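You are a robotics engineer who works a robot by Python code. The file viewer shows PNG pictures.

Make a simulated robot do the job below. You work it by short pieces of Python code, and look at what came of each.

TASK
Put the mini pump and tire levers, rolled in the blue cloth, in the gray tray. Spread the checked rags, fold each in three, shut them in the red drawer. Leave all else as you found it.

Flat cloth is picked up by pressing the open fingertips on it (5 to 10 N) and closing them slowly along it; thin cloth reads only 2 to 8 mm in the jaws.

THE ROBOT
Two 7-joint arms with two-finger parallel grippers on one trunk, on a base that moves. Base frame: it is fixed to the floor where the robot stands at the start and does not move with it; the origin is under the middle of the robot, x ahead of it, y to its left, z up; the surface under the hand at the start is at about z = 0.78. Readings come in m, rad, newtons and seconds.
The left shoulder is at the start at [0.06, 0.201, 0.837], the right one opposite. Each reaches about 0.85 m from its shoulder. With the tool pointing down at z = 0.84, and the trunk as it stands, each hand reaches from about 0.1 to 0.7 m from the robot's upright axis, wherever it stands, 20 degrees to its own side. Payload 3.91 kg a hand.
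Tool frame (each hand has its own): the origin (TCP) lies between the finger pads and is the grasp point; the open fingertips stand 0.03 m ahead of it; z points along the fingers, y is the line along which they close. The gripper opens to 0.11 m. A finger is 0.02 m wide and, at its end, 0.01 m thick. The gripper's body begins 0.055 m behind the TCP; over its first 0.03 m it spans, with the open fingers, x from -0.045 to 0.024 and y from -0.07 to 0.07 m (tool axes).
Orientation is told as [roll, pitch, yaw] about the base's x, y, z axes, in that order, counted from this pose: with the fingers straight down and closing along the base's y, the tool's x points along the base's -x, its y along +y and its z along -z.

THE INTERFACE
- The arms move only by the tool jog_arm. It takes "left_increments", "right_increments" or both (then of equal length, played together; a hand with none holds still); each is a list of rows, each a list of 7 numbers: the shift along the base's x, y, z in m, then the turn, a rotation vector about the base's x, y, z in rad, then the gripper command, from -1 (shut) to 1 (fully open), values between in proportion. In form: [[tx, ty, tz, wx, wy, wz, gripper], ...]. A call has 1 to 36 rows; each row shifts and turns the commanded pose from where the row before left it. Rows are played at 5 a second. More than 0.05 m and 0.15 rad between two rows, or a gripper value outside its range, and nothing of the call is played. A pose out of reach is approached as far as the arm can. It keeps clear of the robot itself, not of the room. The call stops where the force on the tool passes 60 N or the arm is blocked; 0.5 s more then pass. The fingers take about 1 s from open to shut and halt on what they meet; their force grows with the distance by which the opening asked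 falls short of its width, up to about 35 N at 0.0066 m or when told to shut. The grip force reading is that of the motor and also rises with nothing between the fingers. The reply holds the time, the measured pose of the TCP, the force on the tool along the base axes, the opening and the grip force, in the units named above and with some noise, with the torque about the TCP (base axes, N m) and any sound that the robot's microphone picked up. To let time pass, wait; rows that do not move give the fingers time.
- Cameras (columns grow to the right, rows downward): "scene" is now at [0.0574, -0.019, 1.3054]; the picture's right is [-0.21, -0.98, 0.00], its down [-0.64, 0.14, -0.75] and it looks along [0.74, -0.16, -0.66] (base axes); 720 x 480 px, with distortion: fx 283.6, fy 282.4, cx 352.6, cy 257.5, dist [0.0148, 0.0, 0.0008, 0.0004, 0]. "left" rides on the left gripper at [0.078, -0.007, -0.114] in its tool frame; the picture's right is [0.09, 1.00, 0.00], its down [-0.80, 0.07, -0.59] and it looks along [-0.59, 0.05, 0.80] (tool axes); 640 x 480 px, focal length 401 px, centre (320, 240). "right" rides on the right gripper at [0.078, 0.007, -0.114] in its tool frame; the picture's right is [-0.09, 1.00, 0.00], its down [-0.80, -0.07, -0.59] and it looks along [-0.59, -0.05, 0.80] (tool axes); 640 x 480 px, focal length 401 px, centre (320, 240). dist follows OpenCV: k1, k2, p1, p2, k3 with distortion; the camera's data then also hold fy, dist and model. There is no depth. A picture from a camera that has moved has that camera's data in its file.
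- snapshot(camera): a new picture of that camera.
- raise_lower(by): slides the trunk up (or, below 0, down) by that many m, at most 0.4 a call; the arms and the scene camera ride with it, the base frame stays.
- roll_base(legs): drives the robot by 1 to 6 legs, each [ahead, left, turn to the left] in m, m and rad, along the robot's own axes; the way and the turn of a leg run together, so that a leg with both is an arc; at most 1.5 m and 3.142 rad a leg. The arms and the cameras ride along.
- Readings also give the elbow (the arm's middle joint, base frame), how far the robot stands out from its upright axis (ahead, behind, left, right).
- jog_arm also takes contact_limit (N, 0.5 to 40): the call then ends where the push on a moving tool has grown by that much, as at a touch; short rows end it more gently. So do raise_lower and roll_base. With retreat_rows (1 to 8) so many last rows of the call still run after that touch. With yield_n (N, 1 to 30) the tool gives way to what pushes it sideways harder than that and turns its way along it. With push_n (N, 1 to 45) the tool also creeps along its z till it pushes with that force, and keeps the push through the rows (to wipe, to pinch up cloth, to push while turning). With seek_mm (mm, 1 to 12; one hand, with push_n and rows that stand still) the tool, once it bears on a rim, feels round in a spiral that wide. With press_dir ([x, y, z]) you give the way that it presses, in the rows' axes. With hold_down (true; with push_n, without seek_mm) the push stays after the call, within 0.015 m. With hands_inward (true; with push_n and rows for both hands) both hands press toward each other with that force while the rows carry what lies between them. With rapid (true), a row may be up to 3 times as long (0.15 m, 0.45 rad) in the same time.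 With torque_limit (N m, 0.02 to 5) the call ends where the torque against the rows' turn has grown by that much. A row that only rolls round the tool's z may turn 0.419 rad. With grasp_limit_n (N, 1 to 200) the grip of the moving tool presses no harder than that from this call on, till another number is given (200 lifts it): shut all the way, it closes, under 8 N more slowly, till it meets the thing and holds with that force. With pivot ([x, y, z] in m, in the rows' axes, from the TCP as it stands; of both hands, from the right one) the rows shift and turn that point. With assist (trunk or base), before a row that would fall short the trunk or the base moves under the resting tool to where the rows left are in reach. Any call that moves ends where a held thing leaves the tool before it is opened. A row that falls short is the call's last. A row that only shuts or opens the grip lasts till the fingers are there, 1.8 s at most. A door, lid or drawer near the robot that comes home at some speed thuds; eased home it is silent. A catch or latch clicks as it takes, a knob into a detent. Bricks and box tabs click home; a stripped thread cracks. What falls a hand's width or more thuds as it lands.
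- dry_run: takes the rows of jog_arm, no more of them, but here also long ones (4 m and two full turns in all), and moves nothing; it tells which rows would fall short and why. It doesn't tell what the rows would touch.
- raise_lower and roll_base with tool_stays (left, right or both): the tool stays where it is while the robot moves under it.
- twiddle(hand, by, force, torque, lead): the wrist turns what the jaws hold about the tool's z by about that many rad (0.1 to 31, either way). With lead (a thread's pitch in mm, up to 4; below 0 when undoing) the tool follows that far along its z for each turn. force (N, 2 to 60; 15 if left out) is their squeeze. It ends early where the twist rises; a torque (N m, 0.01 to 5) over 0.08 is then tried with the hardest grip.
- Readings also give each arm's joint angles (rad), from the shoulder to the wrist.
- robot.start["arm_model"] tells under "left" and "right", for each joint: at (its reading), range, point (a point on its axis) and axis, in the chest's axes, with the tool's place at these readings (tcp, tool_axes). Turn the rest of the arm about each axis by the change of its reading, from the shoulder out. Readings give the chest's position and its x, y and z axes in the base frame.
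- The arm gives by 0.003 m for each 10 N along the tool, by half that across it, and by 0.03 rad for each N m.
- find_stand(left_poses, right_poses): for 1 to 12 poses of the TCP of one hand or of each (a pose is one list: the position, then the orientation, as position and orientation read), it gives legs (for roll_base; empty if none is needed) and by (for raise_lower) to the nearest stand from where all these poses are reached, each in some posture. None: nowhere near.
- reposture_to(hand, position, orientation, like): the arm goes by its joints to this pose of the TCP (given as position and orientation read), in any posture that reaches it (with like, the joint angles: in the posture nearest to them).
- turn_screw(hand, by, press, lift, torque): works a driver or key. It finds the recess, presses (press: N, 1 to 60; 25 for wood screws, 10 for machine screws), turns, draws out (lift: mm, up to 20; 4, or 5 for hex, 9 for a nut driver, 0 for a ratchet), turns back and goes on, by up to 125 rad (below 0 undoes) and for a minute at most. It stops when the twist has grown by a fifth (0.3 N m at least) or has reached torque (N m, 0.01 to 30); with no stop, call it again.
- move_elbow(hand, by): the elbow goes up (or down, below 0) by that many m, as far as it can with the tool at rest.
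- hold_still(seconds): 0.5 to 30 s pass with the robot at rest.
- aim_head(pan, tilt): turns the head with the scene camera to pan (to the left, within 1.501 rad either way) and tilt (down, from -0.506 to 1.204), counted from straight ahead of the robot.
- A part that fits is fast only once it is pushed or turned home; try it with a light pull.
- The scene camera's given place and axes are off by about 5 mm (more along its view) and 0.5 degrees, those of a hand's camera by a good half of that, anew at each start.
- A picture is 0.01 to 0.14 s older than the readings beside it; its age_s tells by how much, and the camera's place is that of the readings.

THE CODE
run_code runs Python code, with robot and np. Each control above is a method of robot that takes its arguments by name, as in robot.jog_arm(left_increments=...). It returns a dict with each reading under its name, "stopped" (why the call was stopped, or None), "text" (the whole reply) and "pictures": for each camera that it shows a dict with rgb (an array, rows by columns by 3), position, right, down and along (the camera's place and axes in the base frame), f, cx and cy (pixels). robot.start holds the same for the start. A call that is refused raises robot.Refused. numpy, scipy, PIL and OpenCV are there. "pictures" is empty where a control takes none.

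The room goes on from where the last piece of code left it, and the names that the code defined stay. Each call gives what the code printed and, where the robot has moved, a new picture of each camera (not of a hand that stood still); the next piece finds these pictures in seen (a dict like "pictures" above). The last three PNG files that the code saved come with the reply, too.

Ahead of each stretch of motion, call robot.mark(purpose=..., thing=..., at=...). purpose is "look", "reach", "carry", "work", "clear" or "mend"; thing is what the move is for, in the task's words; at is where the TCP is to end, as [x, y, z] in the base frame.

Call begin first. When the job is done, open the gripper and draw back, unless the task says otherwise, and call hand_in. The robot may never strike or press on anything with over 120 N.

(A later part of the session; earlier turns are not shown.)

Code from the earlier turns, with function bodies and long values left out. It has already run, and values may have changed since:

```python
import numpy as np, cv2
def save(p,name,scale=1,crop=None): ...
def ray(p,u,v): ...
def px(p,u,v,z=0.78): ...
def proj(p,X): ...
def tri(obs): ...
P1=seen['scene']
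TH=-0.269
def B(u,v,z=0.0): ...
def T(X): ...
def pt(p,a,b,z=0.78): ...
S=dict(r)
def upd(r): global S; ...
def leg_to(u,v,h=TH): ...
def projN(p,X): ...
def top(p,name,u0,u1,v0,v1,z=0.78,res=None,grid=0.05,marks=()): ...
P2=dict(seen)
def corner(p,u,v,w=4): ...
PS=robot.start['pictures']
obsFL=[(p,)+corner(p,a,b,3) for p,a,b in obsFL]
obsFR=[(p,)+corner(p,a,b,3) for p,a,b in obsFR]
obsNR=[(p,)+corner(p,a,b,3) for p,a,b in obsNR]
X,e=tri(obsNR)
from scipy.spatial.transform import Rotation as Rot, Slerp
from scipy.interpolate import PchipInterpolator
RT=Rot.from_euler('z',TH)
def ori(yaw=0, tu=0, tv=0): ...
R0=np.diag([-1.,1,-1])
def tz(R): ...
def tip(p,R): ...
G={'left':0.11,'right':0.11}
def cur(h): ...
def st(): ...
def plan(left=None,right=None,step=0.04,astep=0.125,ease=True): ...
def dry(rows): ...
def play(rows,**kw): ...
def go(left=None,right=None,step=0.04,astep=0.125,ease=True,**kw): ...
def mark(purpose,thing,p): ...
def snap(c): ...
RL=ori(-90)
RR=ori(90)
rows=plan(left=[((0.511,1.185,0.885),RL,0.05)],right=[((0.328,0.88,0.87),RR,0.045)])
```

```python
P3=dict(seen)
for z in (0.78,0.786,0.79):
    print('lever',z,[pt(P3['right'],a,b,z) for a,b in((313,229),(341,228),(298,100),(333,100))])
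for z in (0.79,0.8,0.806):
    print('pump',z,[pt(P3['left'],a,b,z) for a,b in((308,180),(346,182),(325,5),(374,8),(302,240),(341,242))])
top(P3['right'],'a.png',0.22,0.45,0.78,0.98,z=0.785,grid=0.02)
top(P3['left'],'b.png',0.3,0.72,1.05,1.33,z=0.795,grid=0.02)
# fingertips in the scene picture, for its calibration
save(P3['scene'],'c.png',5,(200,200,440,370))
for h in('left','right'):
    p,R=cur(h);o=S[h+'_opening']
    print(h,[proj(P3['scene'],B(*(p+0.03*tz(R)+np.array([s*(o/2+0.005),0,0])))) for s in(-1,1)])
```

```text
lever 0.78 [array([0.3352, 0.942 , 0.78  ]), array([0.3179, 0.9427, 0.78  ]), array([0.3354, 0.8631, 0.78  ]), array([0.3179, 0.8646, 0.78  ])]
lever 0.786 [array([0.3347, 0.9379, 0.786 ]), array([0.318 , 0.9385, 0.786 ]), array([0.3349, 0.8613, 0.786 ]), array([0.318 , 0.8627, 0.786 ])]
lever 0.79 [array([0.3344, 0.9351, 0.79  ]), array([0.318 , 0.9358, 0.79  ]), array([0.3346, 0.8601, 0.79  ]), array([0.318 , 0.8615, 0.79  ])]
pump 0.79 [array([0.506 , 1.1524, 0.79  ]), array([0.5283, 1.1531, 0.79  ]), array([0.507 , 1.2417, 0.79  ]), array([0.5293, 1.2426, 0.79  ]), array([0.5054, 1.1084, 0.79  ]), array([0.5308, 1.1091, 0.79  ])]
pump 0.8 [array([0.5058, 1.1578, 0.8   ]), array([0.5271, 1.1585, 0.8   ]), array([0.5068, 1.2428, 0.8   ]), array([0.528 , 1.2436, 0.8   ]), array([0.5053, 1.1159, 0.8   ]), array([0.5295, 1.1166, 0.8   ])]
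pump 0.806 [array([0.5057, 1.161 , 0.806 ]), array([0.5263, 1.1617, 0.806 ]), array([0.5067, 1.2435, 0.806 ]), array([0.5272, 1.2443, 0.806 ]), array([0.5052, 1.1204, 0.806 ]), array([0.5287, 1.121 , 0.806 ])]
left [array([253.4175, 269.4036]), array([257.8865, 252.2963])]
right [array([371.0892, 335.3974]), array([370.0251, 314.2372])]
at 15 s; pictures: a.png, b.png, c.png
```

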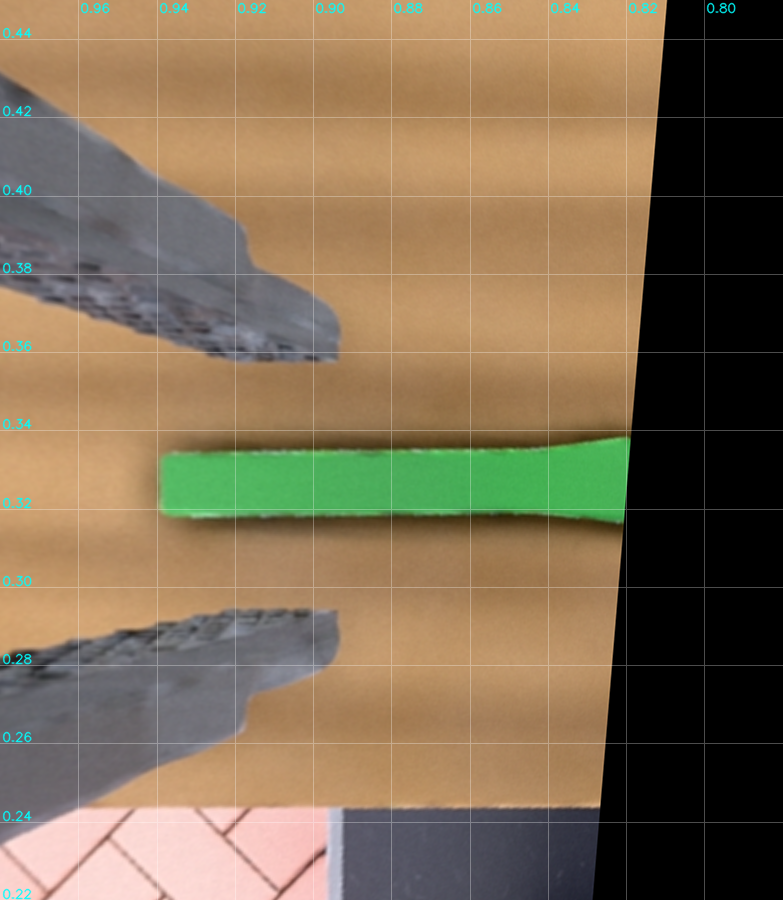

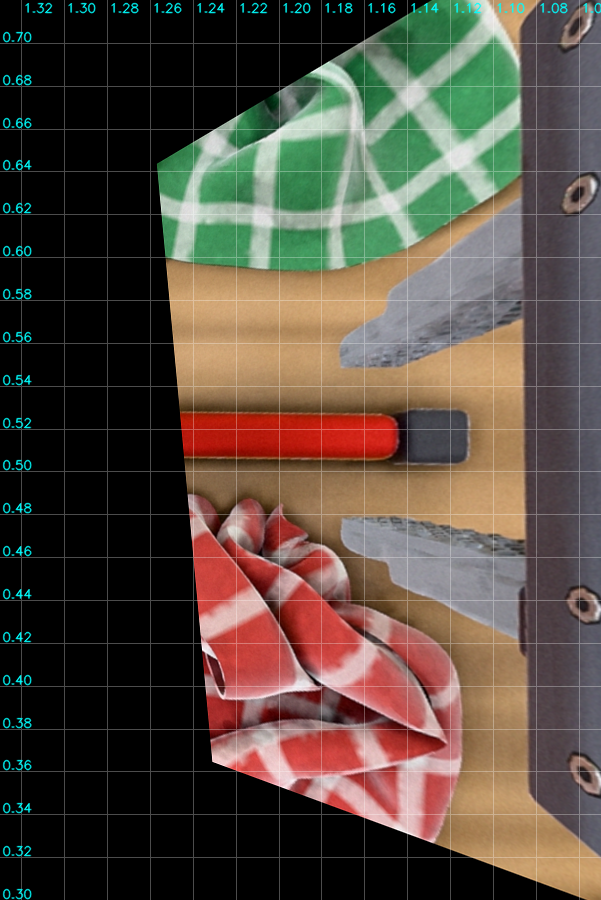

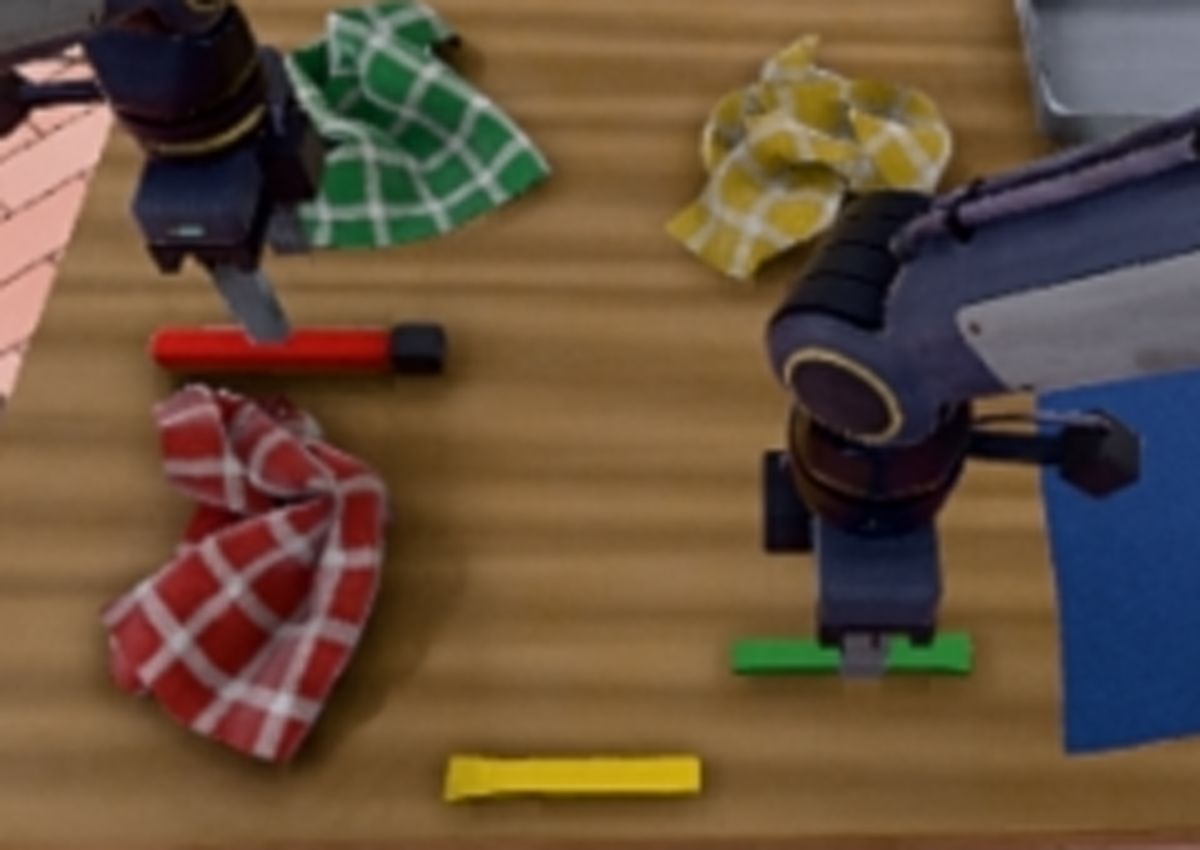

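```python
mark("reach","mini pump and green tire lever",(0.516,1.188,0.817))
go(left=[((0.515,1.188,0.85),RL,0.042),((0.516,1.188,0.826),RL,0.042)],right=[((0.3265,0.879,0.845),RR,0.036),((0.3265,0.879,0.822),RR,0.036)],step=0.03)
go(right=[((0.3265,0.879,0.802),RR)],step=0.003,ease=False,contact_limit=3)
st()
```

```text
>> left joints allow a turn about the tool's z of: [1.92, -5.411] | right joints allow a turn about the tool's z of: [5.061, -2.967]
  >> right joints allow a turn about the tool's z of: [5.061, -2.967] | stopped in row 6 (right hand): the force on the tool changed by as much as was asked; the commanded pose now lies on the row's line, as far along as the tool got
STOP stopped in row 6 (right hand): the force on the tool changed by as much as was asked; the commanded pose now lies on the row's line, as far along as the tool got
left tcp [0.5161 1.1873 0.826 ] tip [0.5161 1.1874 0.796 ] rpy [ -0.1   0.2 -90.1] open 0.0423 ff 0.0 F [-0.7  0.1  0. ] q [0.209, 0.782, 0.145, 1.506, -0.59, 0.909, -1.293]
right tcp [0.327  0.8792 0.8102] tip [0.3271 0.8792 0.7802] rpy [-0.1  0.1 89.8] open 0.036 ff 0.0 F [ 0.2 -1.3  2.2] q [-0.386, 0.763, 0.117, 2.105, -0.768, 0.585, -0.387]
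base [-0.0196  0.92  ] -0.005 t 18.2 stopped stopped in row 6 (right hand): the force on the tool changed by as much as was asked; the commanded pose now lies on the row's line, as far along as the tool got chest z 1.0162
at 18 s; pictures: scene, right, left
```

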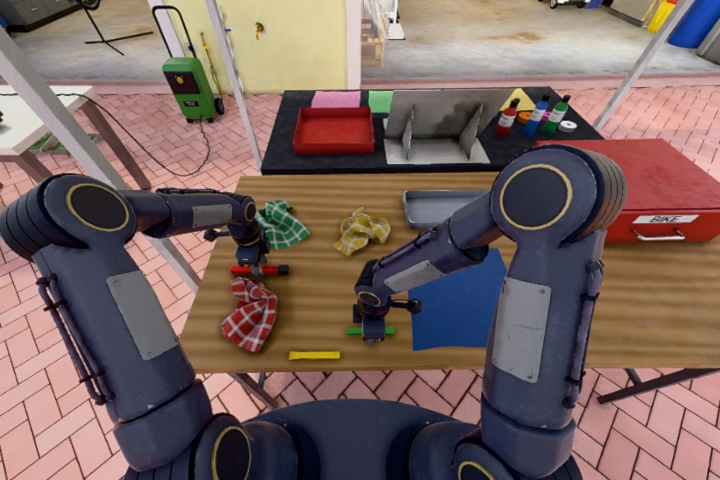

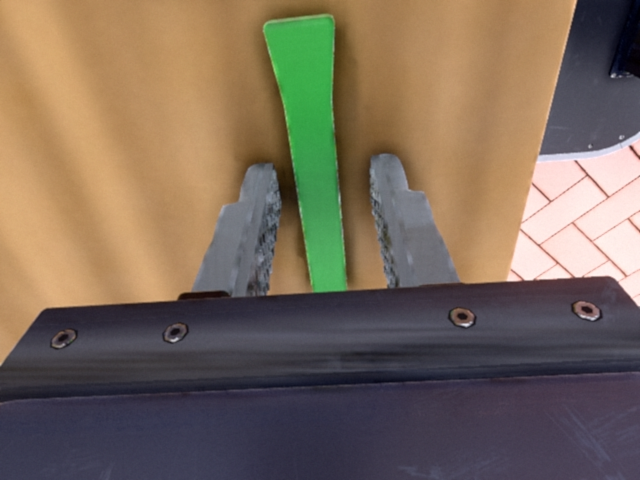

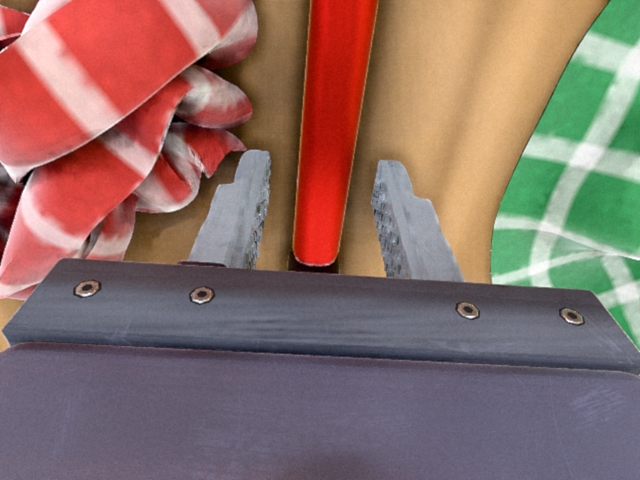

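```python
ZT=0.7805
P4=dict(seen)
_play=play
def play(rows,**kw):
    N=len(next(iter(rows.values())))
    for i in range(0,N,36):
        r=upd(robot.jog_arm(**{h+'_increments':rw[i:i+36] for h,rw in rows.items()},**kw))
        for h,rw in rows.items(): G[h]=(rw[i:i+36][-1][6]+1)*0.055
        extra=[l for l in r['text'].split('\n') if l.strip() and not l.startswith(('t:','left_','right_','trunk travel','robot x','stands out','chest ','head pan','left joints allow','right joints allow'))]
        if extra: print('  >>',' | '.join(extra))
        if r['stopped']: break
    return r
def grip(n=1,**kw):
    o={h:kw.pop(h) for h in('left','right') if h in kw}
    return play({h:[[0,0,0,0,0,0,float(np.clip(x/0.055-1,-1,1))]]*n for h,x in o.items()},**kw)
go(left=[((0.516,1.188,0.8185),RL)],right=[((0.3268,0.879,0.8118),RR)],step=0.005)
grip(left=0,right=0,grasp_limit_n=15);st()
P5={c:snap(c) for c in('left','right')}
mark("carry","mini pump and green tire lever",(0.516,1.17,0.90))
go(left=[((0.516,1.186,0.86),RL),((0.50,1.15,0.90),RL)],right=[((0.33,0.879,0.84),RR),((0.43,0.885,0.87),RR)],step=0.03);st()
```

```text
left tcp [0.5157 1.1883 0.8185] tip [0.5157 1.1884 0.7885] rpy [ -0.1   0.1 -90.1] open 0.0217 ff 14.0 F [-0.3 -0.4  0. ] q [0.215, 0.794, 0.141, 1.51, -0.595, 0.89, -1.293]
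right tcp [0.3265 0.879  0.8115] tip [0.3264 0.8791 0.7815] rpy [ 0.3 -0.2 90.2] open 0.0185 ff 13.1 F [-0.1 -0.1  0.1] q [-0.374, 0.757, 0.127, 2.103, -0.757, 0.592, -0.407]
base [-0.0196  0.9201] -0.005 t 20.6 stopped None chest z 1.0162
left tcp [0.4996 1.1493 0.9004] tip [0.4996 1.1494 0.8704] rpy [ -0.1   0.1 -90.1] open 0.0217 ff 13.7 F [-0.2  0.1 -0.8] q [0.113, 0.635, 0.188, 1.557, -0.543, 1.042, -1.229]
right tcp [0.4301 0.8848 0.8702] tip [0.4302 0.8849 0.8402] rpy [-0.1 -0.1 90.2] open 0.0185 ff 13.6 F [-0.2 -0.1 -0.2] q [-0.26, 0.764, 0.227, 1.73, -0.613, 0.913, -0.702]
base [-0.0196  0.9201] -0.005 t 22.4 stopped None chest z 1.0162
at 22 s; pictures: scene, right, left
```

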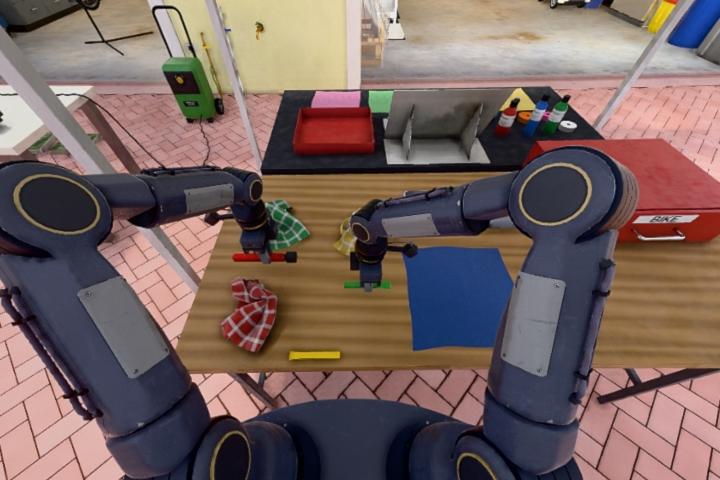

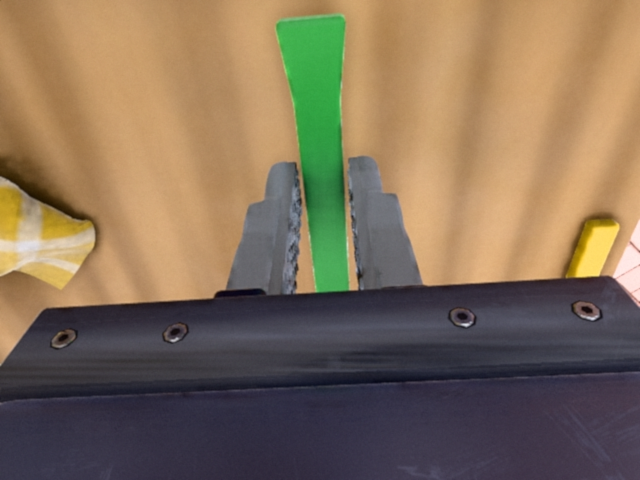

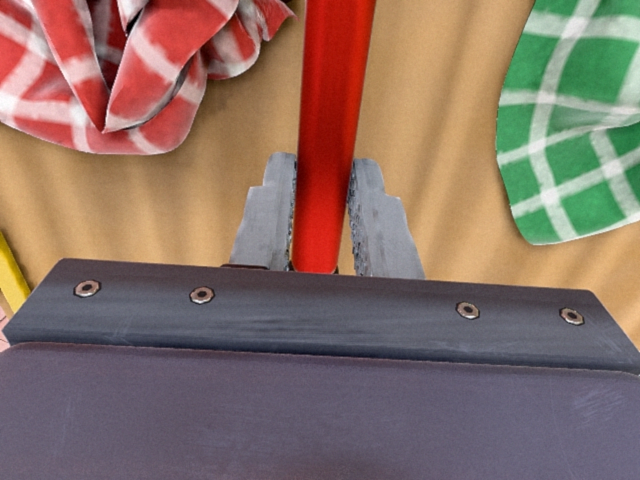

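```python
P6=dict(seen)
mark("carry","mini pump and green tire lever",(0.43,0.59,0.87))
r=upd(robot.roll_base(legs=[leg_to(-0.02,0.635)]));st()
P7=dict(r['pictures']) if r['pictures'] else None
print(P7.keys() if P7 else None)
```

```text
left tcp [0.4988 0.8666 0.8999] tip [0.4988 0.8666 0.8699] rpy [ -0.1   0.  -89.9] open 0.0217 ff 12.8 F [-0.3  0.4 -0.2] q [0.113, 0.637, 0.187, 1.553, -0.543, 1.042, -1.23]
right tcp [0.4294 0.6017 0.8706] tip [0.4294 0.6015 0.8406] rpy [ 0.   0.3 89.8] open 0.0185 ff 13.3 F [ 0.   0.2 -0.1] q [-0.265, 0.768, 0.223, 1.724, -0.611, 0.92, -0.691]
base [-0.0202  0.6404] -0.003 t 24.4 stopped None chest z 1.0162
None
at 24 s; pictures: scene, right, left
```

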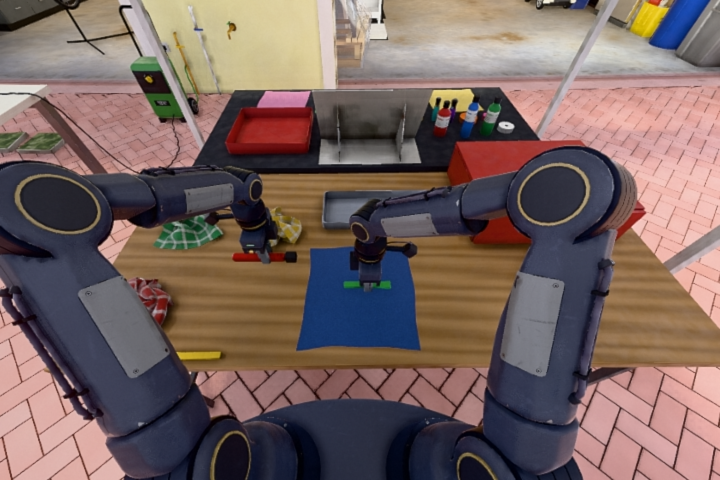

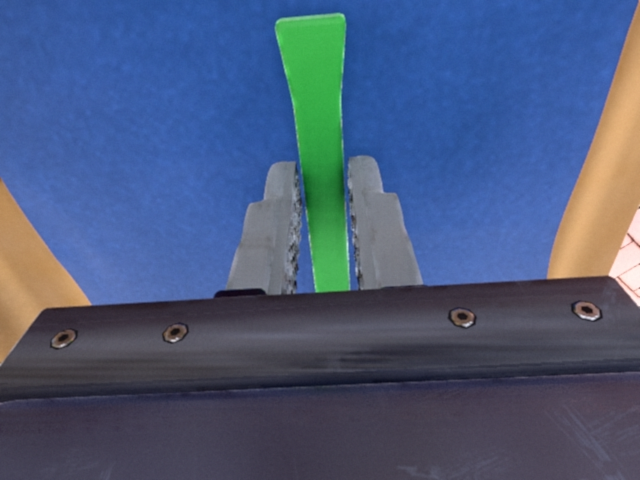

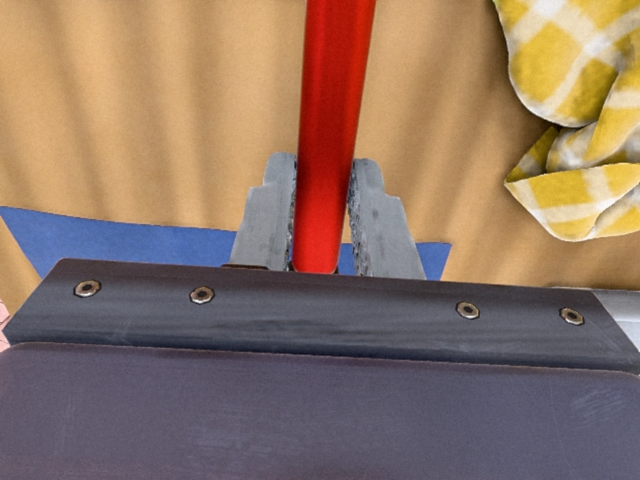

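```python
from scipy.optimize import least_squares
P7=dict(seen)
def cam_of(p): return 'scene' if 'dist' in p and p.get('dist') is not None else None
CAL={c:np.zeros(6) for c in('scene','left','right')}
def fix(p,c,cal=None):
    x=(cal or CAL)[c];q=dict(p)
    A=np.array([p['right'],p['down'],p['along']]).T
    A2=A@Rot.from_rotvec(x[:3]).as_matrix()
    q['right'],q['down'],q['along']=A2.T;q['position']=np.array(p['position'])+A@x[3:]
    return q
def C(P,c,a,b,w=3):
    p=P[c];return (c,p)+corner(p,a,b,w)
OBS={'FL':[C(PS,'scene',80,259),C(P2,'scene',401,248.5),C(P2,'left',20,175),C(P2,'right',449,238),C(P7,'scene',311,249),C(P7,'left',452,244)],
'FR':[C(PS,'scene',188,263),C({'scene':P1},'scene',409,236),C(PS,'left',448,270),C(P6,'scene',499,248)],
'NR':[C(PS,'scene',102,380),C({'scene':P1},'scene',323,285),C(P2,'scene',537.5,350),C(P7,'scene',421,349)],
'NL':[C(P2,'scene',413,350),C(P7,'scene',297,349)]}
def fit():
    names=list(OBS)
    def res(x):
        cal={c:x[6*i:6*i+6] for i,c in enumerate(('scene','left','right'))}
        r=list(cal['scene']/np.array([.008,.008,.008,.004,.004,.007]))
        for c in('left','right'): r+=list(cal[c]/np.array([.004,.004,.004,.002,.002,.003]))
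        for i,n in enumerate(names):
            X=x[18+3*i:21+3*i];r.append((X[2]-0.783)/0.0015)
            for c,p,a,b in OBS[n]: r+=list((proj(fix(p,c,cal),B(*X))-[a,b])/(0.6 if c=='scene' else 1.2))
        return np.array(r)
    x0=np.r_[np.zeros(18),np.concatenate([pt(OBS[n][0][1],*OBS[n][0][2:],0.783) for n in names])]
    s=least_squares(res,x0)
    for i,c in enumerate(('scene','left','right')): CAL[c]=s.x[6*i:6*i+6];print(c,np.degrees(CAL[c][:3]),CAL[c][3:])
    for i,n in enumerate(names): print(n,s.x[18+3*i:21+3*i],[np.round(proj(fix(p,c),B(*s.x[18+3*i:21+3*i]))-[a,b],1) for c,p,a,b in OBS[n]])
fit()
def F(P): return {c:fix(p,c) for c,p in P.items()}
Q=F(P7)
top(Q['scene'],'a.png',0.2,1.0,0.25,1.15,z=0.783)
Q6=F(P6)
print('yellow',[pt(Q6['scene'],a,b,0.786) for a,b in((289.5,355.3),(339.5,355))], pt(Q6['right'],602,220,0.789))
print('lever end',pt(F(P4)['right'],298,17,0.789),pt(F(P3)['right'],327,229,0.789))
```

```text
scene [-0.468  -0.2045 -0.0196] [-0.      0.0014  0.0019]
left [-0.2215  0.0472  0.1026] [ 0.      0.0023 -0.0023]
right [-0.1851 -0.0187  0.0594] [-0.0002  0.002   0.0001]
FL [0.6041 0.7752 0.7821] [array([-0. ,  0.1]), array([-0.5, -0.1]), array([-0.2, -0.2]), array([-0.1,  0.7]), array([-0.1, -0.1]), array([-0.4,  0.2])]
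FR [0.6017 0.4713 0.7828] [array([0.3, 0. ]), array([0.2, 0.3]), array([0.9, 0.9]), array([0.1, 0.2])]
NR [0.2802 0.476  0.7824] [array([-0.1, -0. ]), array([-0.1, -0.1]), array([-0.1, -0.1]), array([ 0.4, -0. ])]
NL [0.2787 0.779  0.7831] [array([-0.1, -0.1]), array([0.1, 0.1])]
yellow [array([0.267 , 1.0763, 0.786 ]), array([0.2669, 0.9565, 0.786 ])] [0.2708 0.9518 0.789 ]
lever end [0.3275 0.8197 0.789 ] [0.3268 0.9398 0.789 ]
at 24 s; pictures: a.png
```

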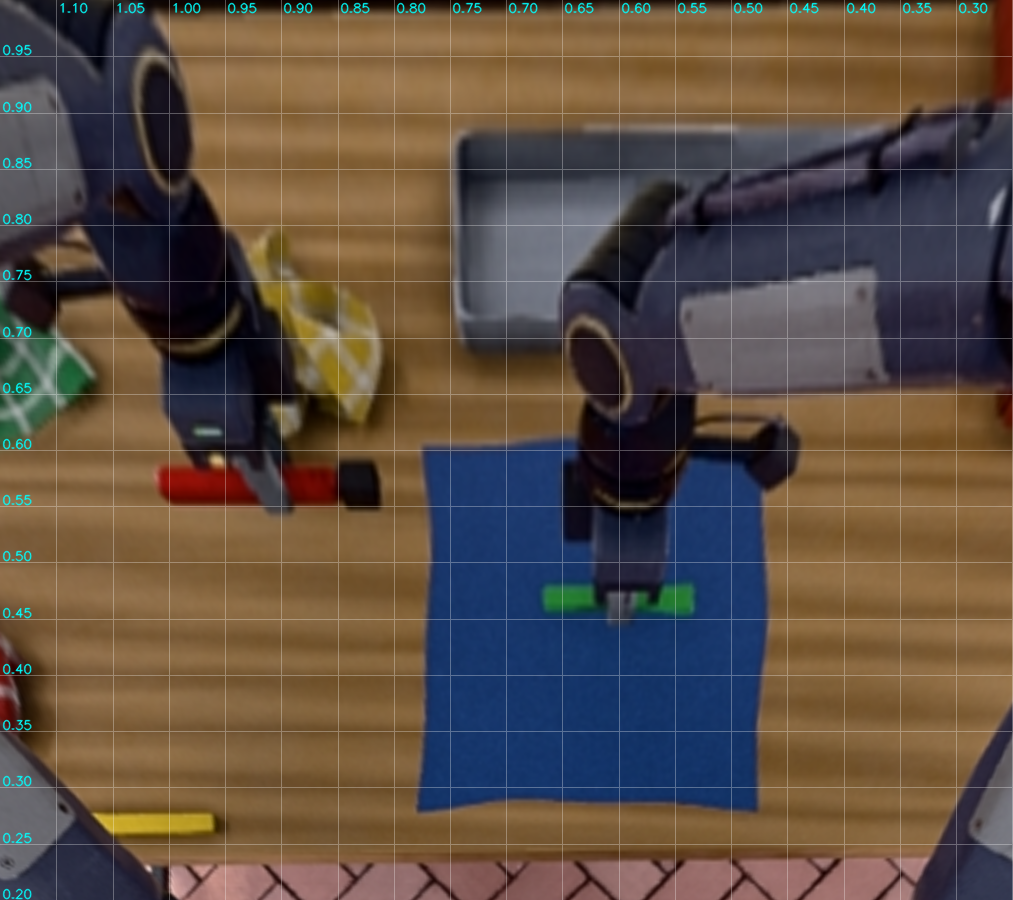

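```python
mark("carry","green tire lever",(0.474,0.634,0.814))
go(right=[((0.470,0.631,0.845),RR),((0.474,0.634,0.821),RR)],step=0.025)
go(right=[((0.474,0.634,0.811),RR)],step=0.002,ease=False,contact_limit=2);st()
```

```text
>> stopped in row 5 (right hand): the force on the tool changed by as much as was asked; the commanded pose now lies on the row's line, as far along as the tool got
left tcp [0.4988 0.8654 0.9001] tip [0.4988 0.8655 0.8701] rpy [ -0.1   0.1 -90. ] open 0.0217 ff 13.5 F [-0.3  0.1 -0.4] q [0.113, 0.637, 0.187, 1.555, -0.543, 1.042, -1.23]
right tcp [0.4737 0.6341 0.8122] tip [0.4737 0.6343 0.7822] rpy [ 0.  -0.3 89.8] open 0.0185 ff 13.0 F [-0.3 -0.2  0.2] q [-0.279, 1.0, 0.192, 1.515, -0.639, 0.885, -0.7]
base [-0.0202  0.6402] -0.003 t 27.8 stopped stopped in row 5 (right hand): the force on the tool changed by as much as was asked; the commanded pose now lies on the row's line, as far along as the tool got chest z 1.0162
at 28 s; pictures: scene, right
```

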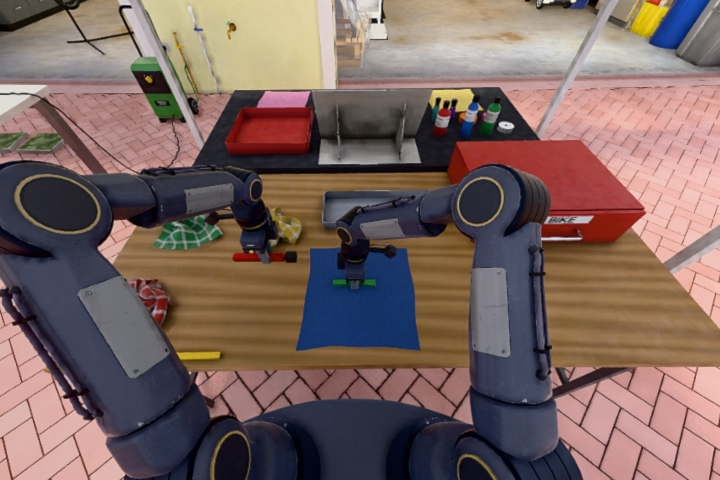

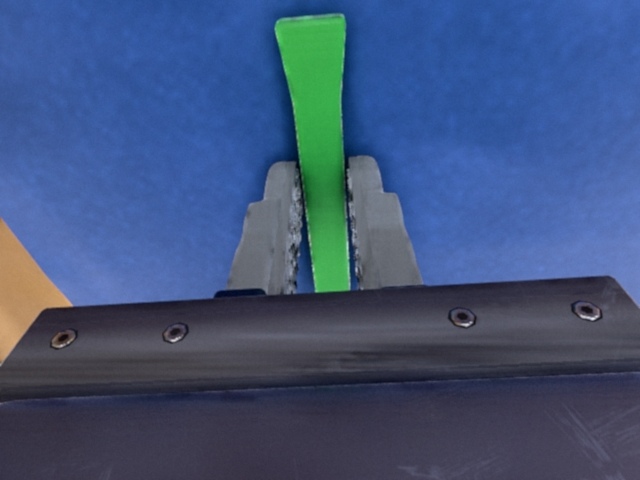

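```python
mark("clear","green tire lever",(0.55,0.44,0.89))
grip(right=0.028)
go(right=[((0.474,0.632,0.845),RR,0.03),((0.51,0.53,0.885),RR,0.035)],step=0.035)
mark("carry","mini pump",(0.4995,0.6175,0.821))
go(left=[((0.4995,0.66,0.875),RL),((0.4995,0.6175,0.835),RL)],right=[((0.55,0.42,0.89),RR,0.035)]);st()
```

```text
left tcp [0.4991 0.6179 0.835 ] tip [0.4991 0.6179 0.805 ] rpy [ -0.1   0.1 -90. ] open 0.0217 ff 13.5 F [-0.1 -0.2 -0.7] q [-0.333, 1.037, 0.183, 1.358, -0.576, 0.998, -0.752]
right tcp [0.5498 0.4204 0.8901] tip [0.55   0.4204 0.8601] rpy [-0.3  0.2 89.9] open 0.0347 ff 0.0 F [-0.   0.1  0.2] q [0.099, 0.789, 0.216, 1.332, -0.571, 1.115, -1.243]
base [-0.0202  0.6402] -0.003 t 33.0 stopped None chest z 1.0162
at 33 s; pictures: scene, right, left
```

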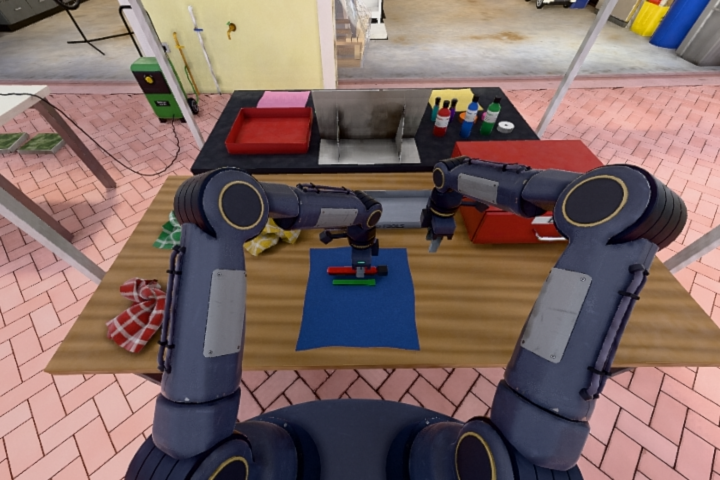

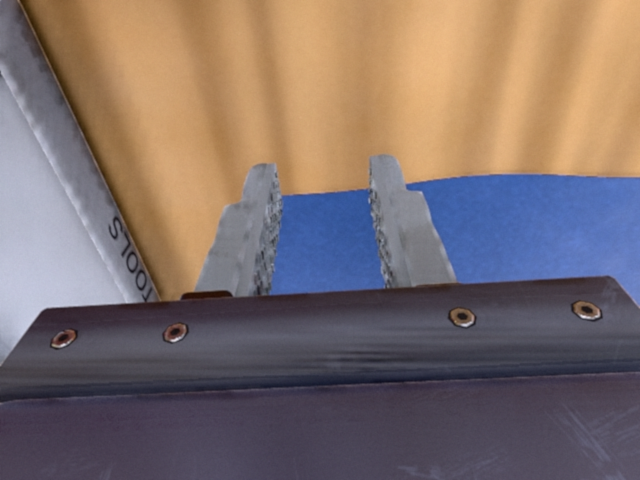

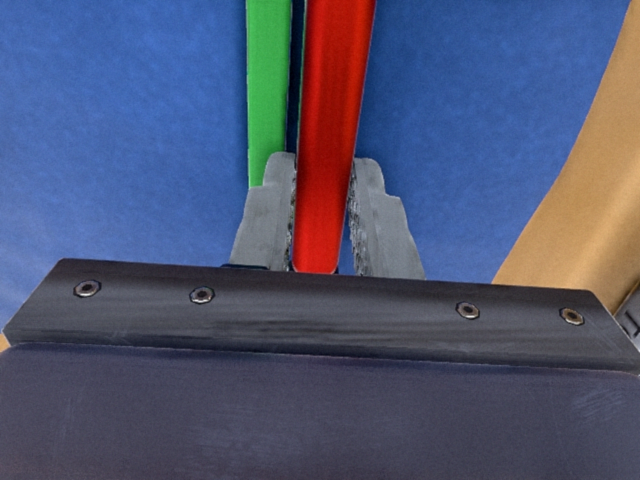

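```python
go(left=[((0.4995,0.6175,0.819),RL)],step=0.003,ease=False,contact_limit=2);st()
mark("clear","mini pump",(0.4995,0.62,0.87))
grip(left=0.031)
mark("reach","yellow tire lever",(0.268,1.015,0.85))
go(left=[((0.4995,0.62,0.862),RL,0.032),((0.44,0.72,0.885),RL,0.036),((0.28,0.99,0.875),RL,0.036),((0.268,1.015,0.85),RL,0.036)]);st()
```

```text
>> stopped in row 6 (left hand): the force on the tool changed by as much as was asked; the commanded pose now lies on the row's line, as far along as the tool got
left tcp [0.4996 0.6176 0.8194] tip [0.4996 0.6177 0.7894] rpy [ -0.1   0.1 -90. ] open 0.0217 ff 12.8 F [-0.2 -0.1  1.3] q [-0.328, 1.066, 0.175, 1.354, -0.583, 0.969, -0.749]
right tcp [0.5499 0.4207 0.8901] tip [0.55   0.4206 0.8601] rpy [-0.3  0.2 89.9] open 0.0347 ff 0.2 F [-0.1 -0.   0.3] q [0.099, 0.789, 0.216, 1.332, -0.571, 1.115, -1.241]
base [-0.0202  0.6402] -0.003 t 35.1 stopped stopped in row 6 (left hand): the force on the tool changed by as much as was asked; the commanded pose now lies on the row's line, as far along as the tool got chest z 1.0162
left tcp [0.2684 1.0144 0.8501] tip [0.2683 1.0146 0.8201] rpy [ -0.2   0.3 -90. ] open 0.0347 ff 0.2 F [-0.1 -0.3  0.4] q [0.532, 0.192, -0.061, 2.232, -0.532, 0.583, -1.73]
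right tcp [0.5499 0.4215 0.8904] tip [0.55   0.4213 0.8604] rpy [-0.3  0.3 89.9] open 0.0347 ff 0.1 F [0.1 0.  0.4] q [0.099, 0.791, 0.215, 1.328, -0.571, 1.117, -1.243]
base [-0.0202  0.6402] -0.003 t 39.9 stopped None chest z 1.0162
at 40 s; pictures: scene, left
```

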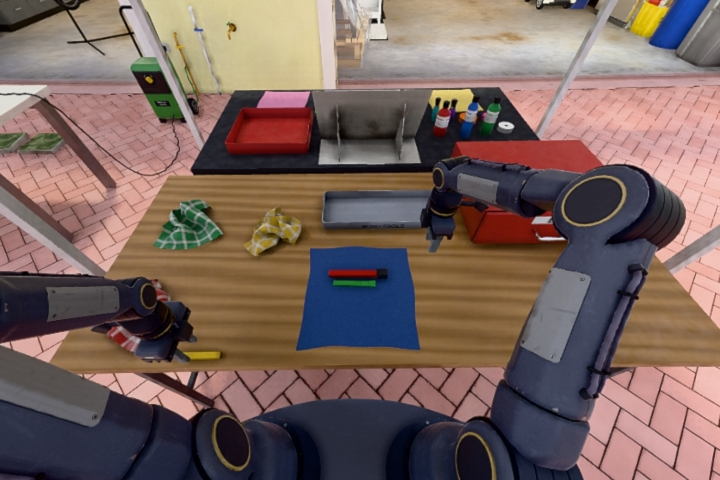

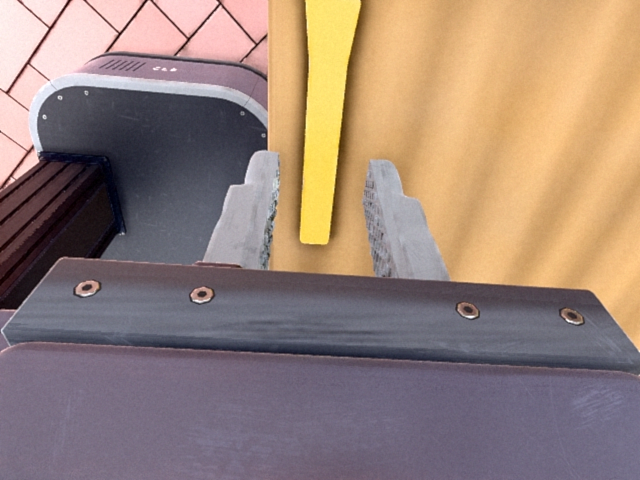

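```python
P8=dict(seen);Q=F(seen)
a=[pt(Q['left'],x,y,0.789) for x,y in((300,243),(329,244),(308,80),(346,82))];print(a)
uy=float(np.mean([x[0] for x in a]));print(uy)
save(seen['scene'],'a.png',5,(140,180,440,300))
go(left=[((uy,1.015,0.8118),RL)],step=0.015)
grip(left=0,grasp_limit_n=12);st()
mark("carry","yellow tire lever",(0.474,0.634,0.85))
go(left=[((uy+0.003,1.012,0.845),RL),((0.33,0.92,0.875),RL),((0.465,0.66,0.875),RL),((0.474,0.634,0.85),RL)]);st()
```

```text
[array([0.2625, 0.9574, 0.789 ]), array([0.2786, 0.9582, 0.789 ]), array([0.2607, 1.0446, 0.789 ]), array([0.277 , 1.0452, 0.789 ])]
0.26969077692186827
left tcp [0.27   1.0147 0.8117] tip [0.27   1.0145 0.7817] rpy [ -0.2  -0.4 -90. ] open 0.0185 ff 10.5 F [-0.1  0.1  0.2] q [0.548, 0.321, -0.094, 2.231, -0.592, 0.452, -1.684]
right tcp [0.5499 0.4215 0.8903] tip [0.55   0.4213 0.8603] rpy [-0.3  0.3 89.9] open 0.0347 ff 0.0 F [0.1 0.  0.2] q [0.099, 0.791, 0.215, 1.328, -0.571, 1.117, -1.243]
base [-0.0202  0.6402] -0.003 t 43.1 stopped None chest z 1.0162
left tcp [0.4741 0.6338 0.8495] tip [0.4742 0.6339 0.8195] rpy [  0.2   0.2 -90. ] open 0.0185 ff 11.1 F [-0.3 -0.1 -0.3] q [-0.34, 0.937, 0.166, 1.494, -0.565, 0.955, -0.733]
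right tcp [0.5498 0.4207 0.8902] tip [0.55   0.4206 0.8602] rpy [-0.4  0.2 89.9] open 0.0347 ff 0.1 F [-0.1 -0.   0.3] q [0.099, 0.789, 0.216, 1.332, -0.571, 1.115, -1.241]
base [-0.0203  0.6401] -0.003 t 46.2 stopped None chest z 1.0162
at 46 s; pictures: scene, left, a.png
```

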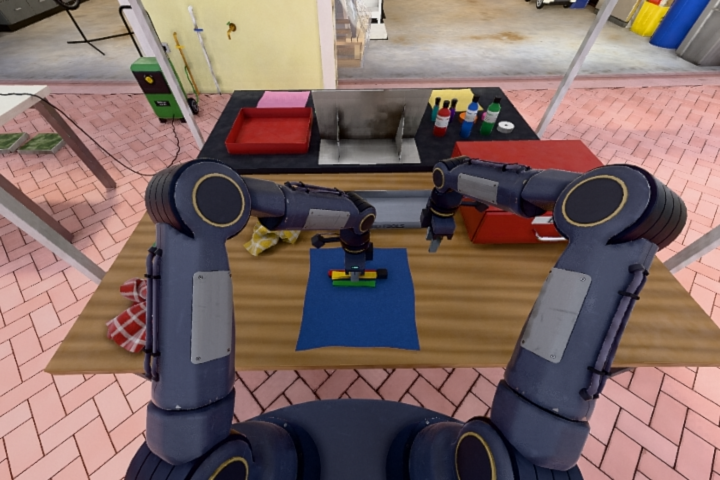

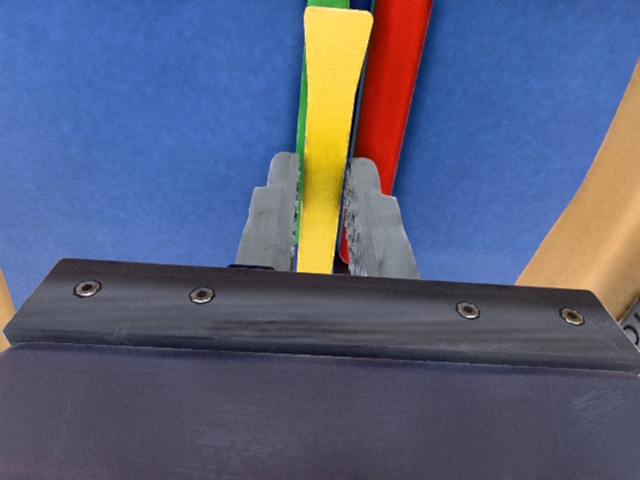

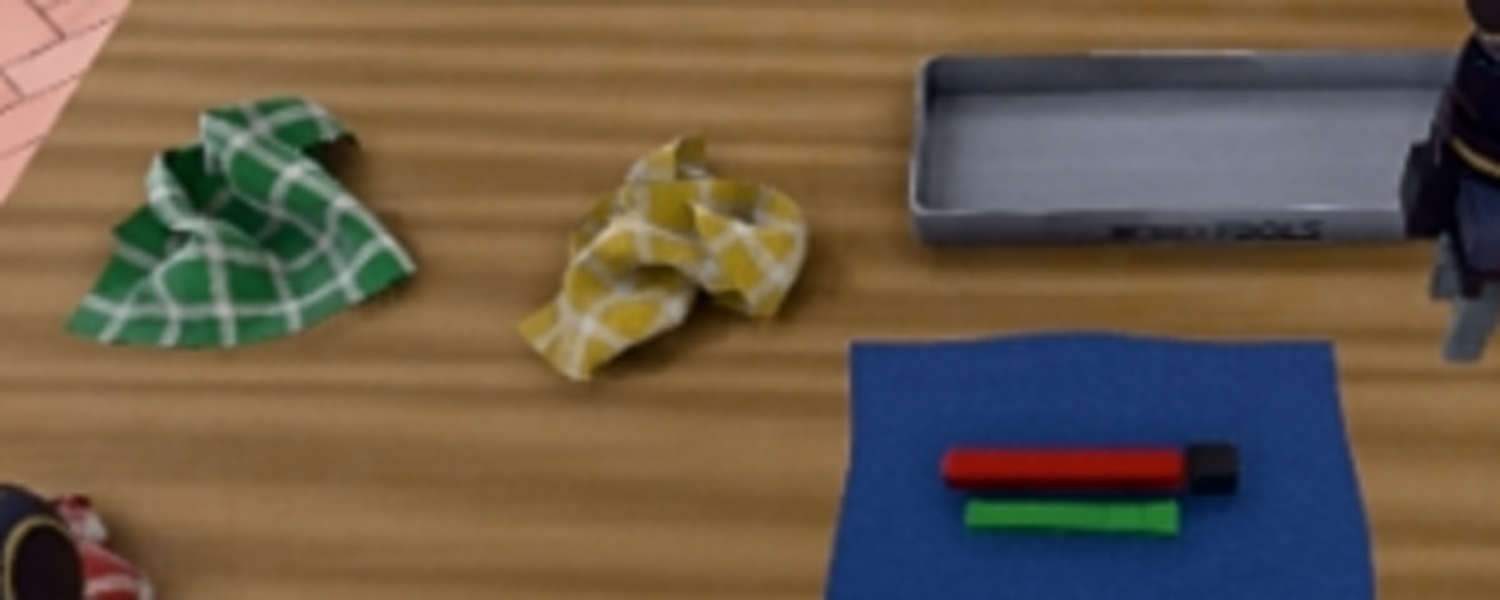

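```python
go(left=[((0.4732,0.634,0.838),RL)],step=0.012)
go(left=[((0.4732,0.634,0.821),RL)],step=0.003,ease=False,contact_limit=1.5);st()
```

```text
>> stopped in row 4 (left hand): the force on the tool changed by as much as was asked; the commanded pose now lies on the row's line, as far along as the tool got
left tcp [0.4733 0.6339 0.8326] tip [0.4731 0.634  0.8026] rpy [ -0.3   0.2 -90. ] open 0.0185 ff 10.5 F [-0.5 -0.5  0.1] q [-0.332, 0.969, 0.159, 1.496, -0.572, 0.927, -0.73]
right tcp [0.55   0.4207 0.89  ] tip [0.5501 0.4206 0.86  ] rpy [-0.3  0.2 89.9] open 0.0347 ff 0.1 F [-0.1 -0.   0.3] q [0.099, 0.789, 0.216, 1.33, -0.571, 1.117, -1.241]
base [-0.0202  0.6402] -0.003 t 48.9 stopped stopped in row 4 (left hand): the force on the tool changed by as much as was asked; the commanded pose now lies on the row's line, as far along as the tool got chest z 1.0161
at 49 s; pictures: scene, left
```

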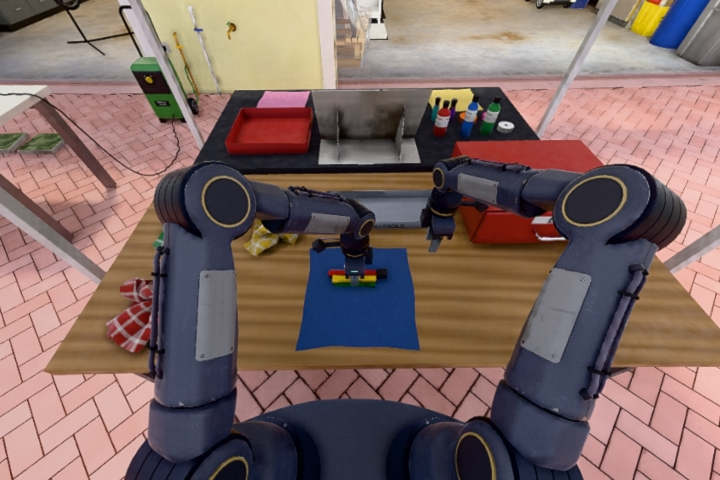

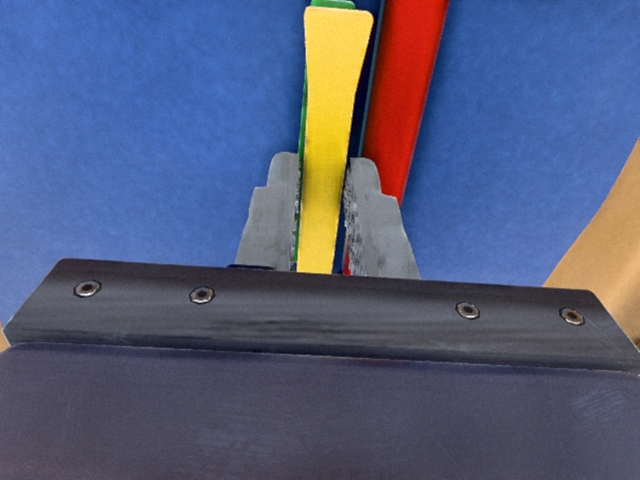

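```python
mark("clear","yellow tire lever",(0.475,0.64,0.86))
grip(left=0.026)
mark("reach","blue cloth's far edge",(0.582,0.745,0.835))
go(left=[((0.474,0.636,0.858),RL,0.028),((0.565,0.73,0.862),RL,0.03),((0.582,0.745,0.835),RL,0.03)],right=[((0.56,0.44,0.885),RR,0.03),((0.58,0.497,0.86),RR,0.03),((0.582,0.502,0.835),RR,0.03)],step=0.035);st()
```

```text
left tcp [0.582  0.7447 0.8345] tip [0.5821 0.7445 0.8045] rpy [  0.1  -0.3 -90. ] open 0.0283 ff 0.1 F [-0.3  0.1 -0.2] q [-0.089, 1.042, 0.166, 1.152, -0.553, 1.084, -1.094]
right tcp [0.5817 0.5026 0.835 ] tip [0.5817 0.5025 0.805 ] rpy [-0.2  0.1 89.9] open 0.0304 ff 0.0 F [ 0.1 -0.1  0.2] q [-0.031, 1.018, 0.195, 1.173, -0.59, 1.086, -1.121]
base [-0.0202  0.6402] -0.003 t 52.2 stopped None chest z 1.0162
at 52 s; pictures: scene, right, left
```

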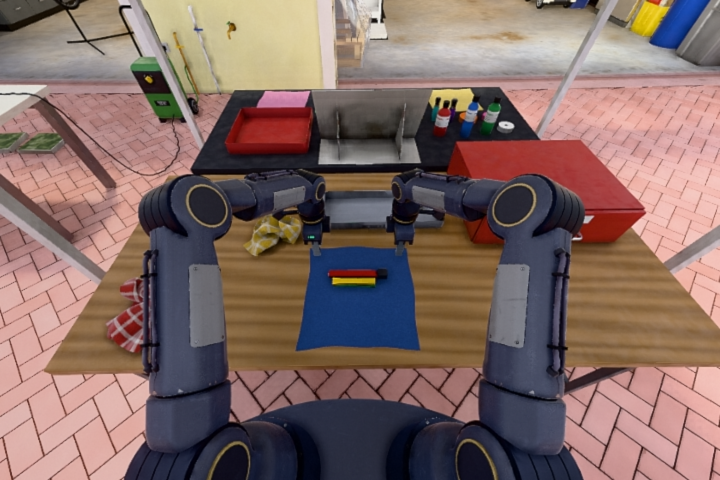

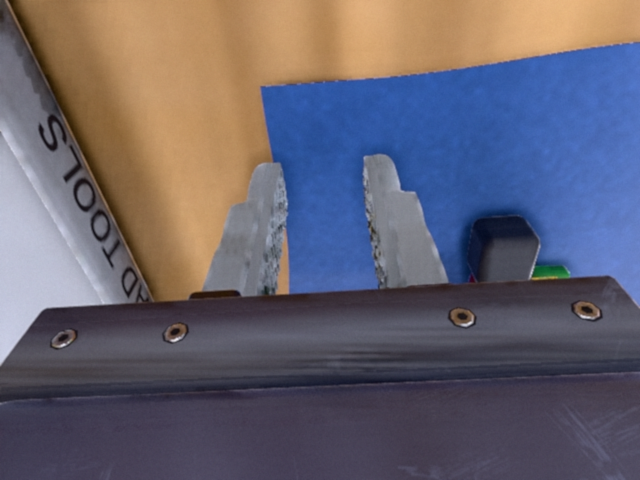

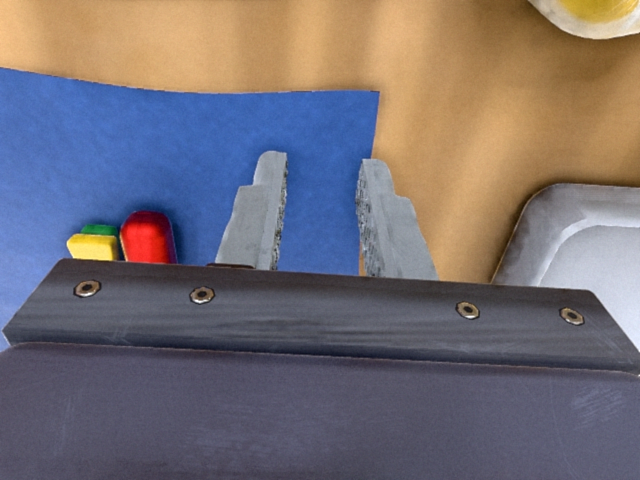

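```python
Q=F(seen)
print([pt(Q['right'],x,y,0.7815) for x,y in((261,87),(270,150),(289,280))],[pt(Q['left'],x,y,0.7815) for x,y in((379,91),(373,150),(359,265))])
def gv(o): return float(np.clip(o/0.055-1,-1,1))
def pinch(hands,o0,shift=None,push=7,n=None,pre=4):
    # hands: list; shift: dict of table-frame vectors, played while the fingers close
    n=n or max(4,int(round(o0/0.005)))
    rows={}
    for h in hands:
        d=B(*shift[h])/n if shift and h in shift else np.zeros(3)
        rows[h]=[[0,0,0,0,0,0,gv(G[h])]]*pre+[[float(d[0]),float(d[1]),float(d[2]),0,0,0,gv(o0*(1-(i+1)/n))] for i in range(n)]+[[0,0,0,0,0,0,-1.0]]*2
    return play(rows,push_n=push,grasp_limit_n=200)
mark("work","blue cloth's far edge",(0.567,0.745,0.811))
go(left=[((0.5815,0.745,0.8125),RL)],right=[((0.5805,0.502,0.8125),RR)],step=0.012)
r=pinch(['left','right'],0.03,{'left':(-0.013,0,0),'right':(-0.013,0,0)});st()
```

```text
[array([0.6023, 0.4708, 0.7815]), array([0.6031, 0.498 , 0.7815]), array([0.6051, 0.5756, 0.7815])] [array([0.6043, 0.7748, 0.7815]), array([0.6062, 0.7488, 0.7815]), array([0.6099, 0.6804, 0.7815])]
left tcp [0.5692 0.7449 0.8111] tip [0.5696 0.7448 0.7811] rpy [  0.7  -0.1 -90. ] open 0.0018 ff 35.2 F [ 1.6 -0.9  7.3] q [-0.086, 1.045, 0.147, 1.232, -0.572, 0.995, -1.059]
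right tcp [0.5682 0.5024 0.8114] tip [0.5684 0.5025 0.7814] rpy [-0.4 -0.3 90. ] open 0.0018 ff 10.7 F [1.3 0.8 5.9] q [-0.017, 1.023, 0.182, 1.25, -0.604, 1.002, -1.096]
base [-0.0202  0.6402] -0.003 t 55.7 stopped None chest z 1.0162
at 56 s; pictures: scene, right, left
```

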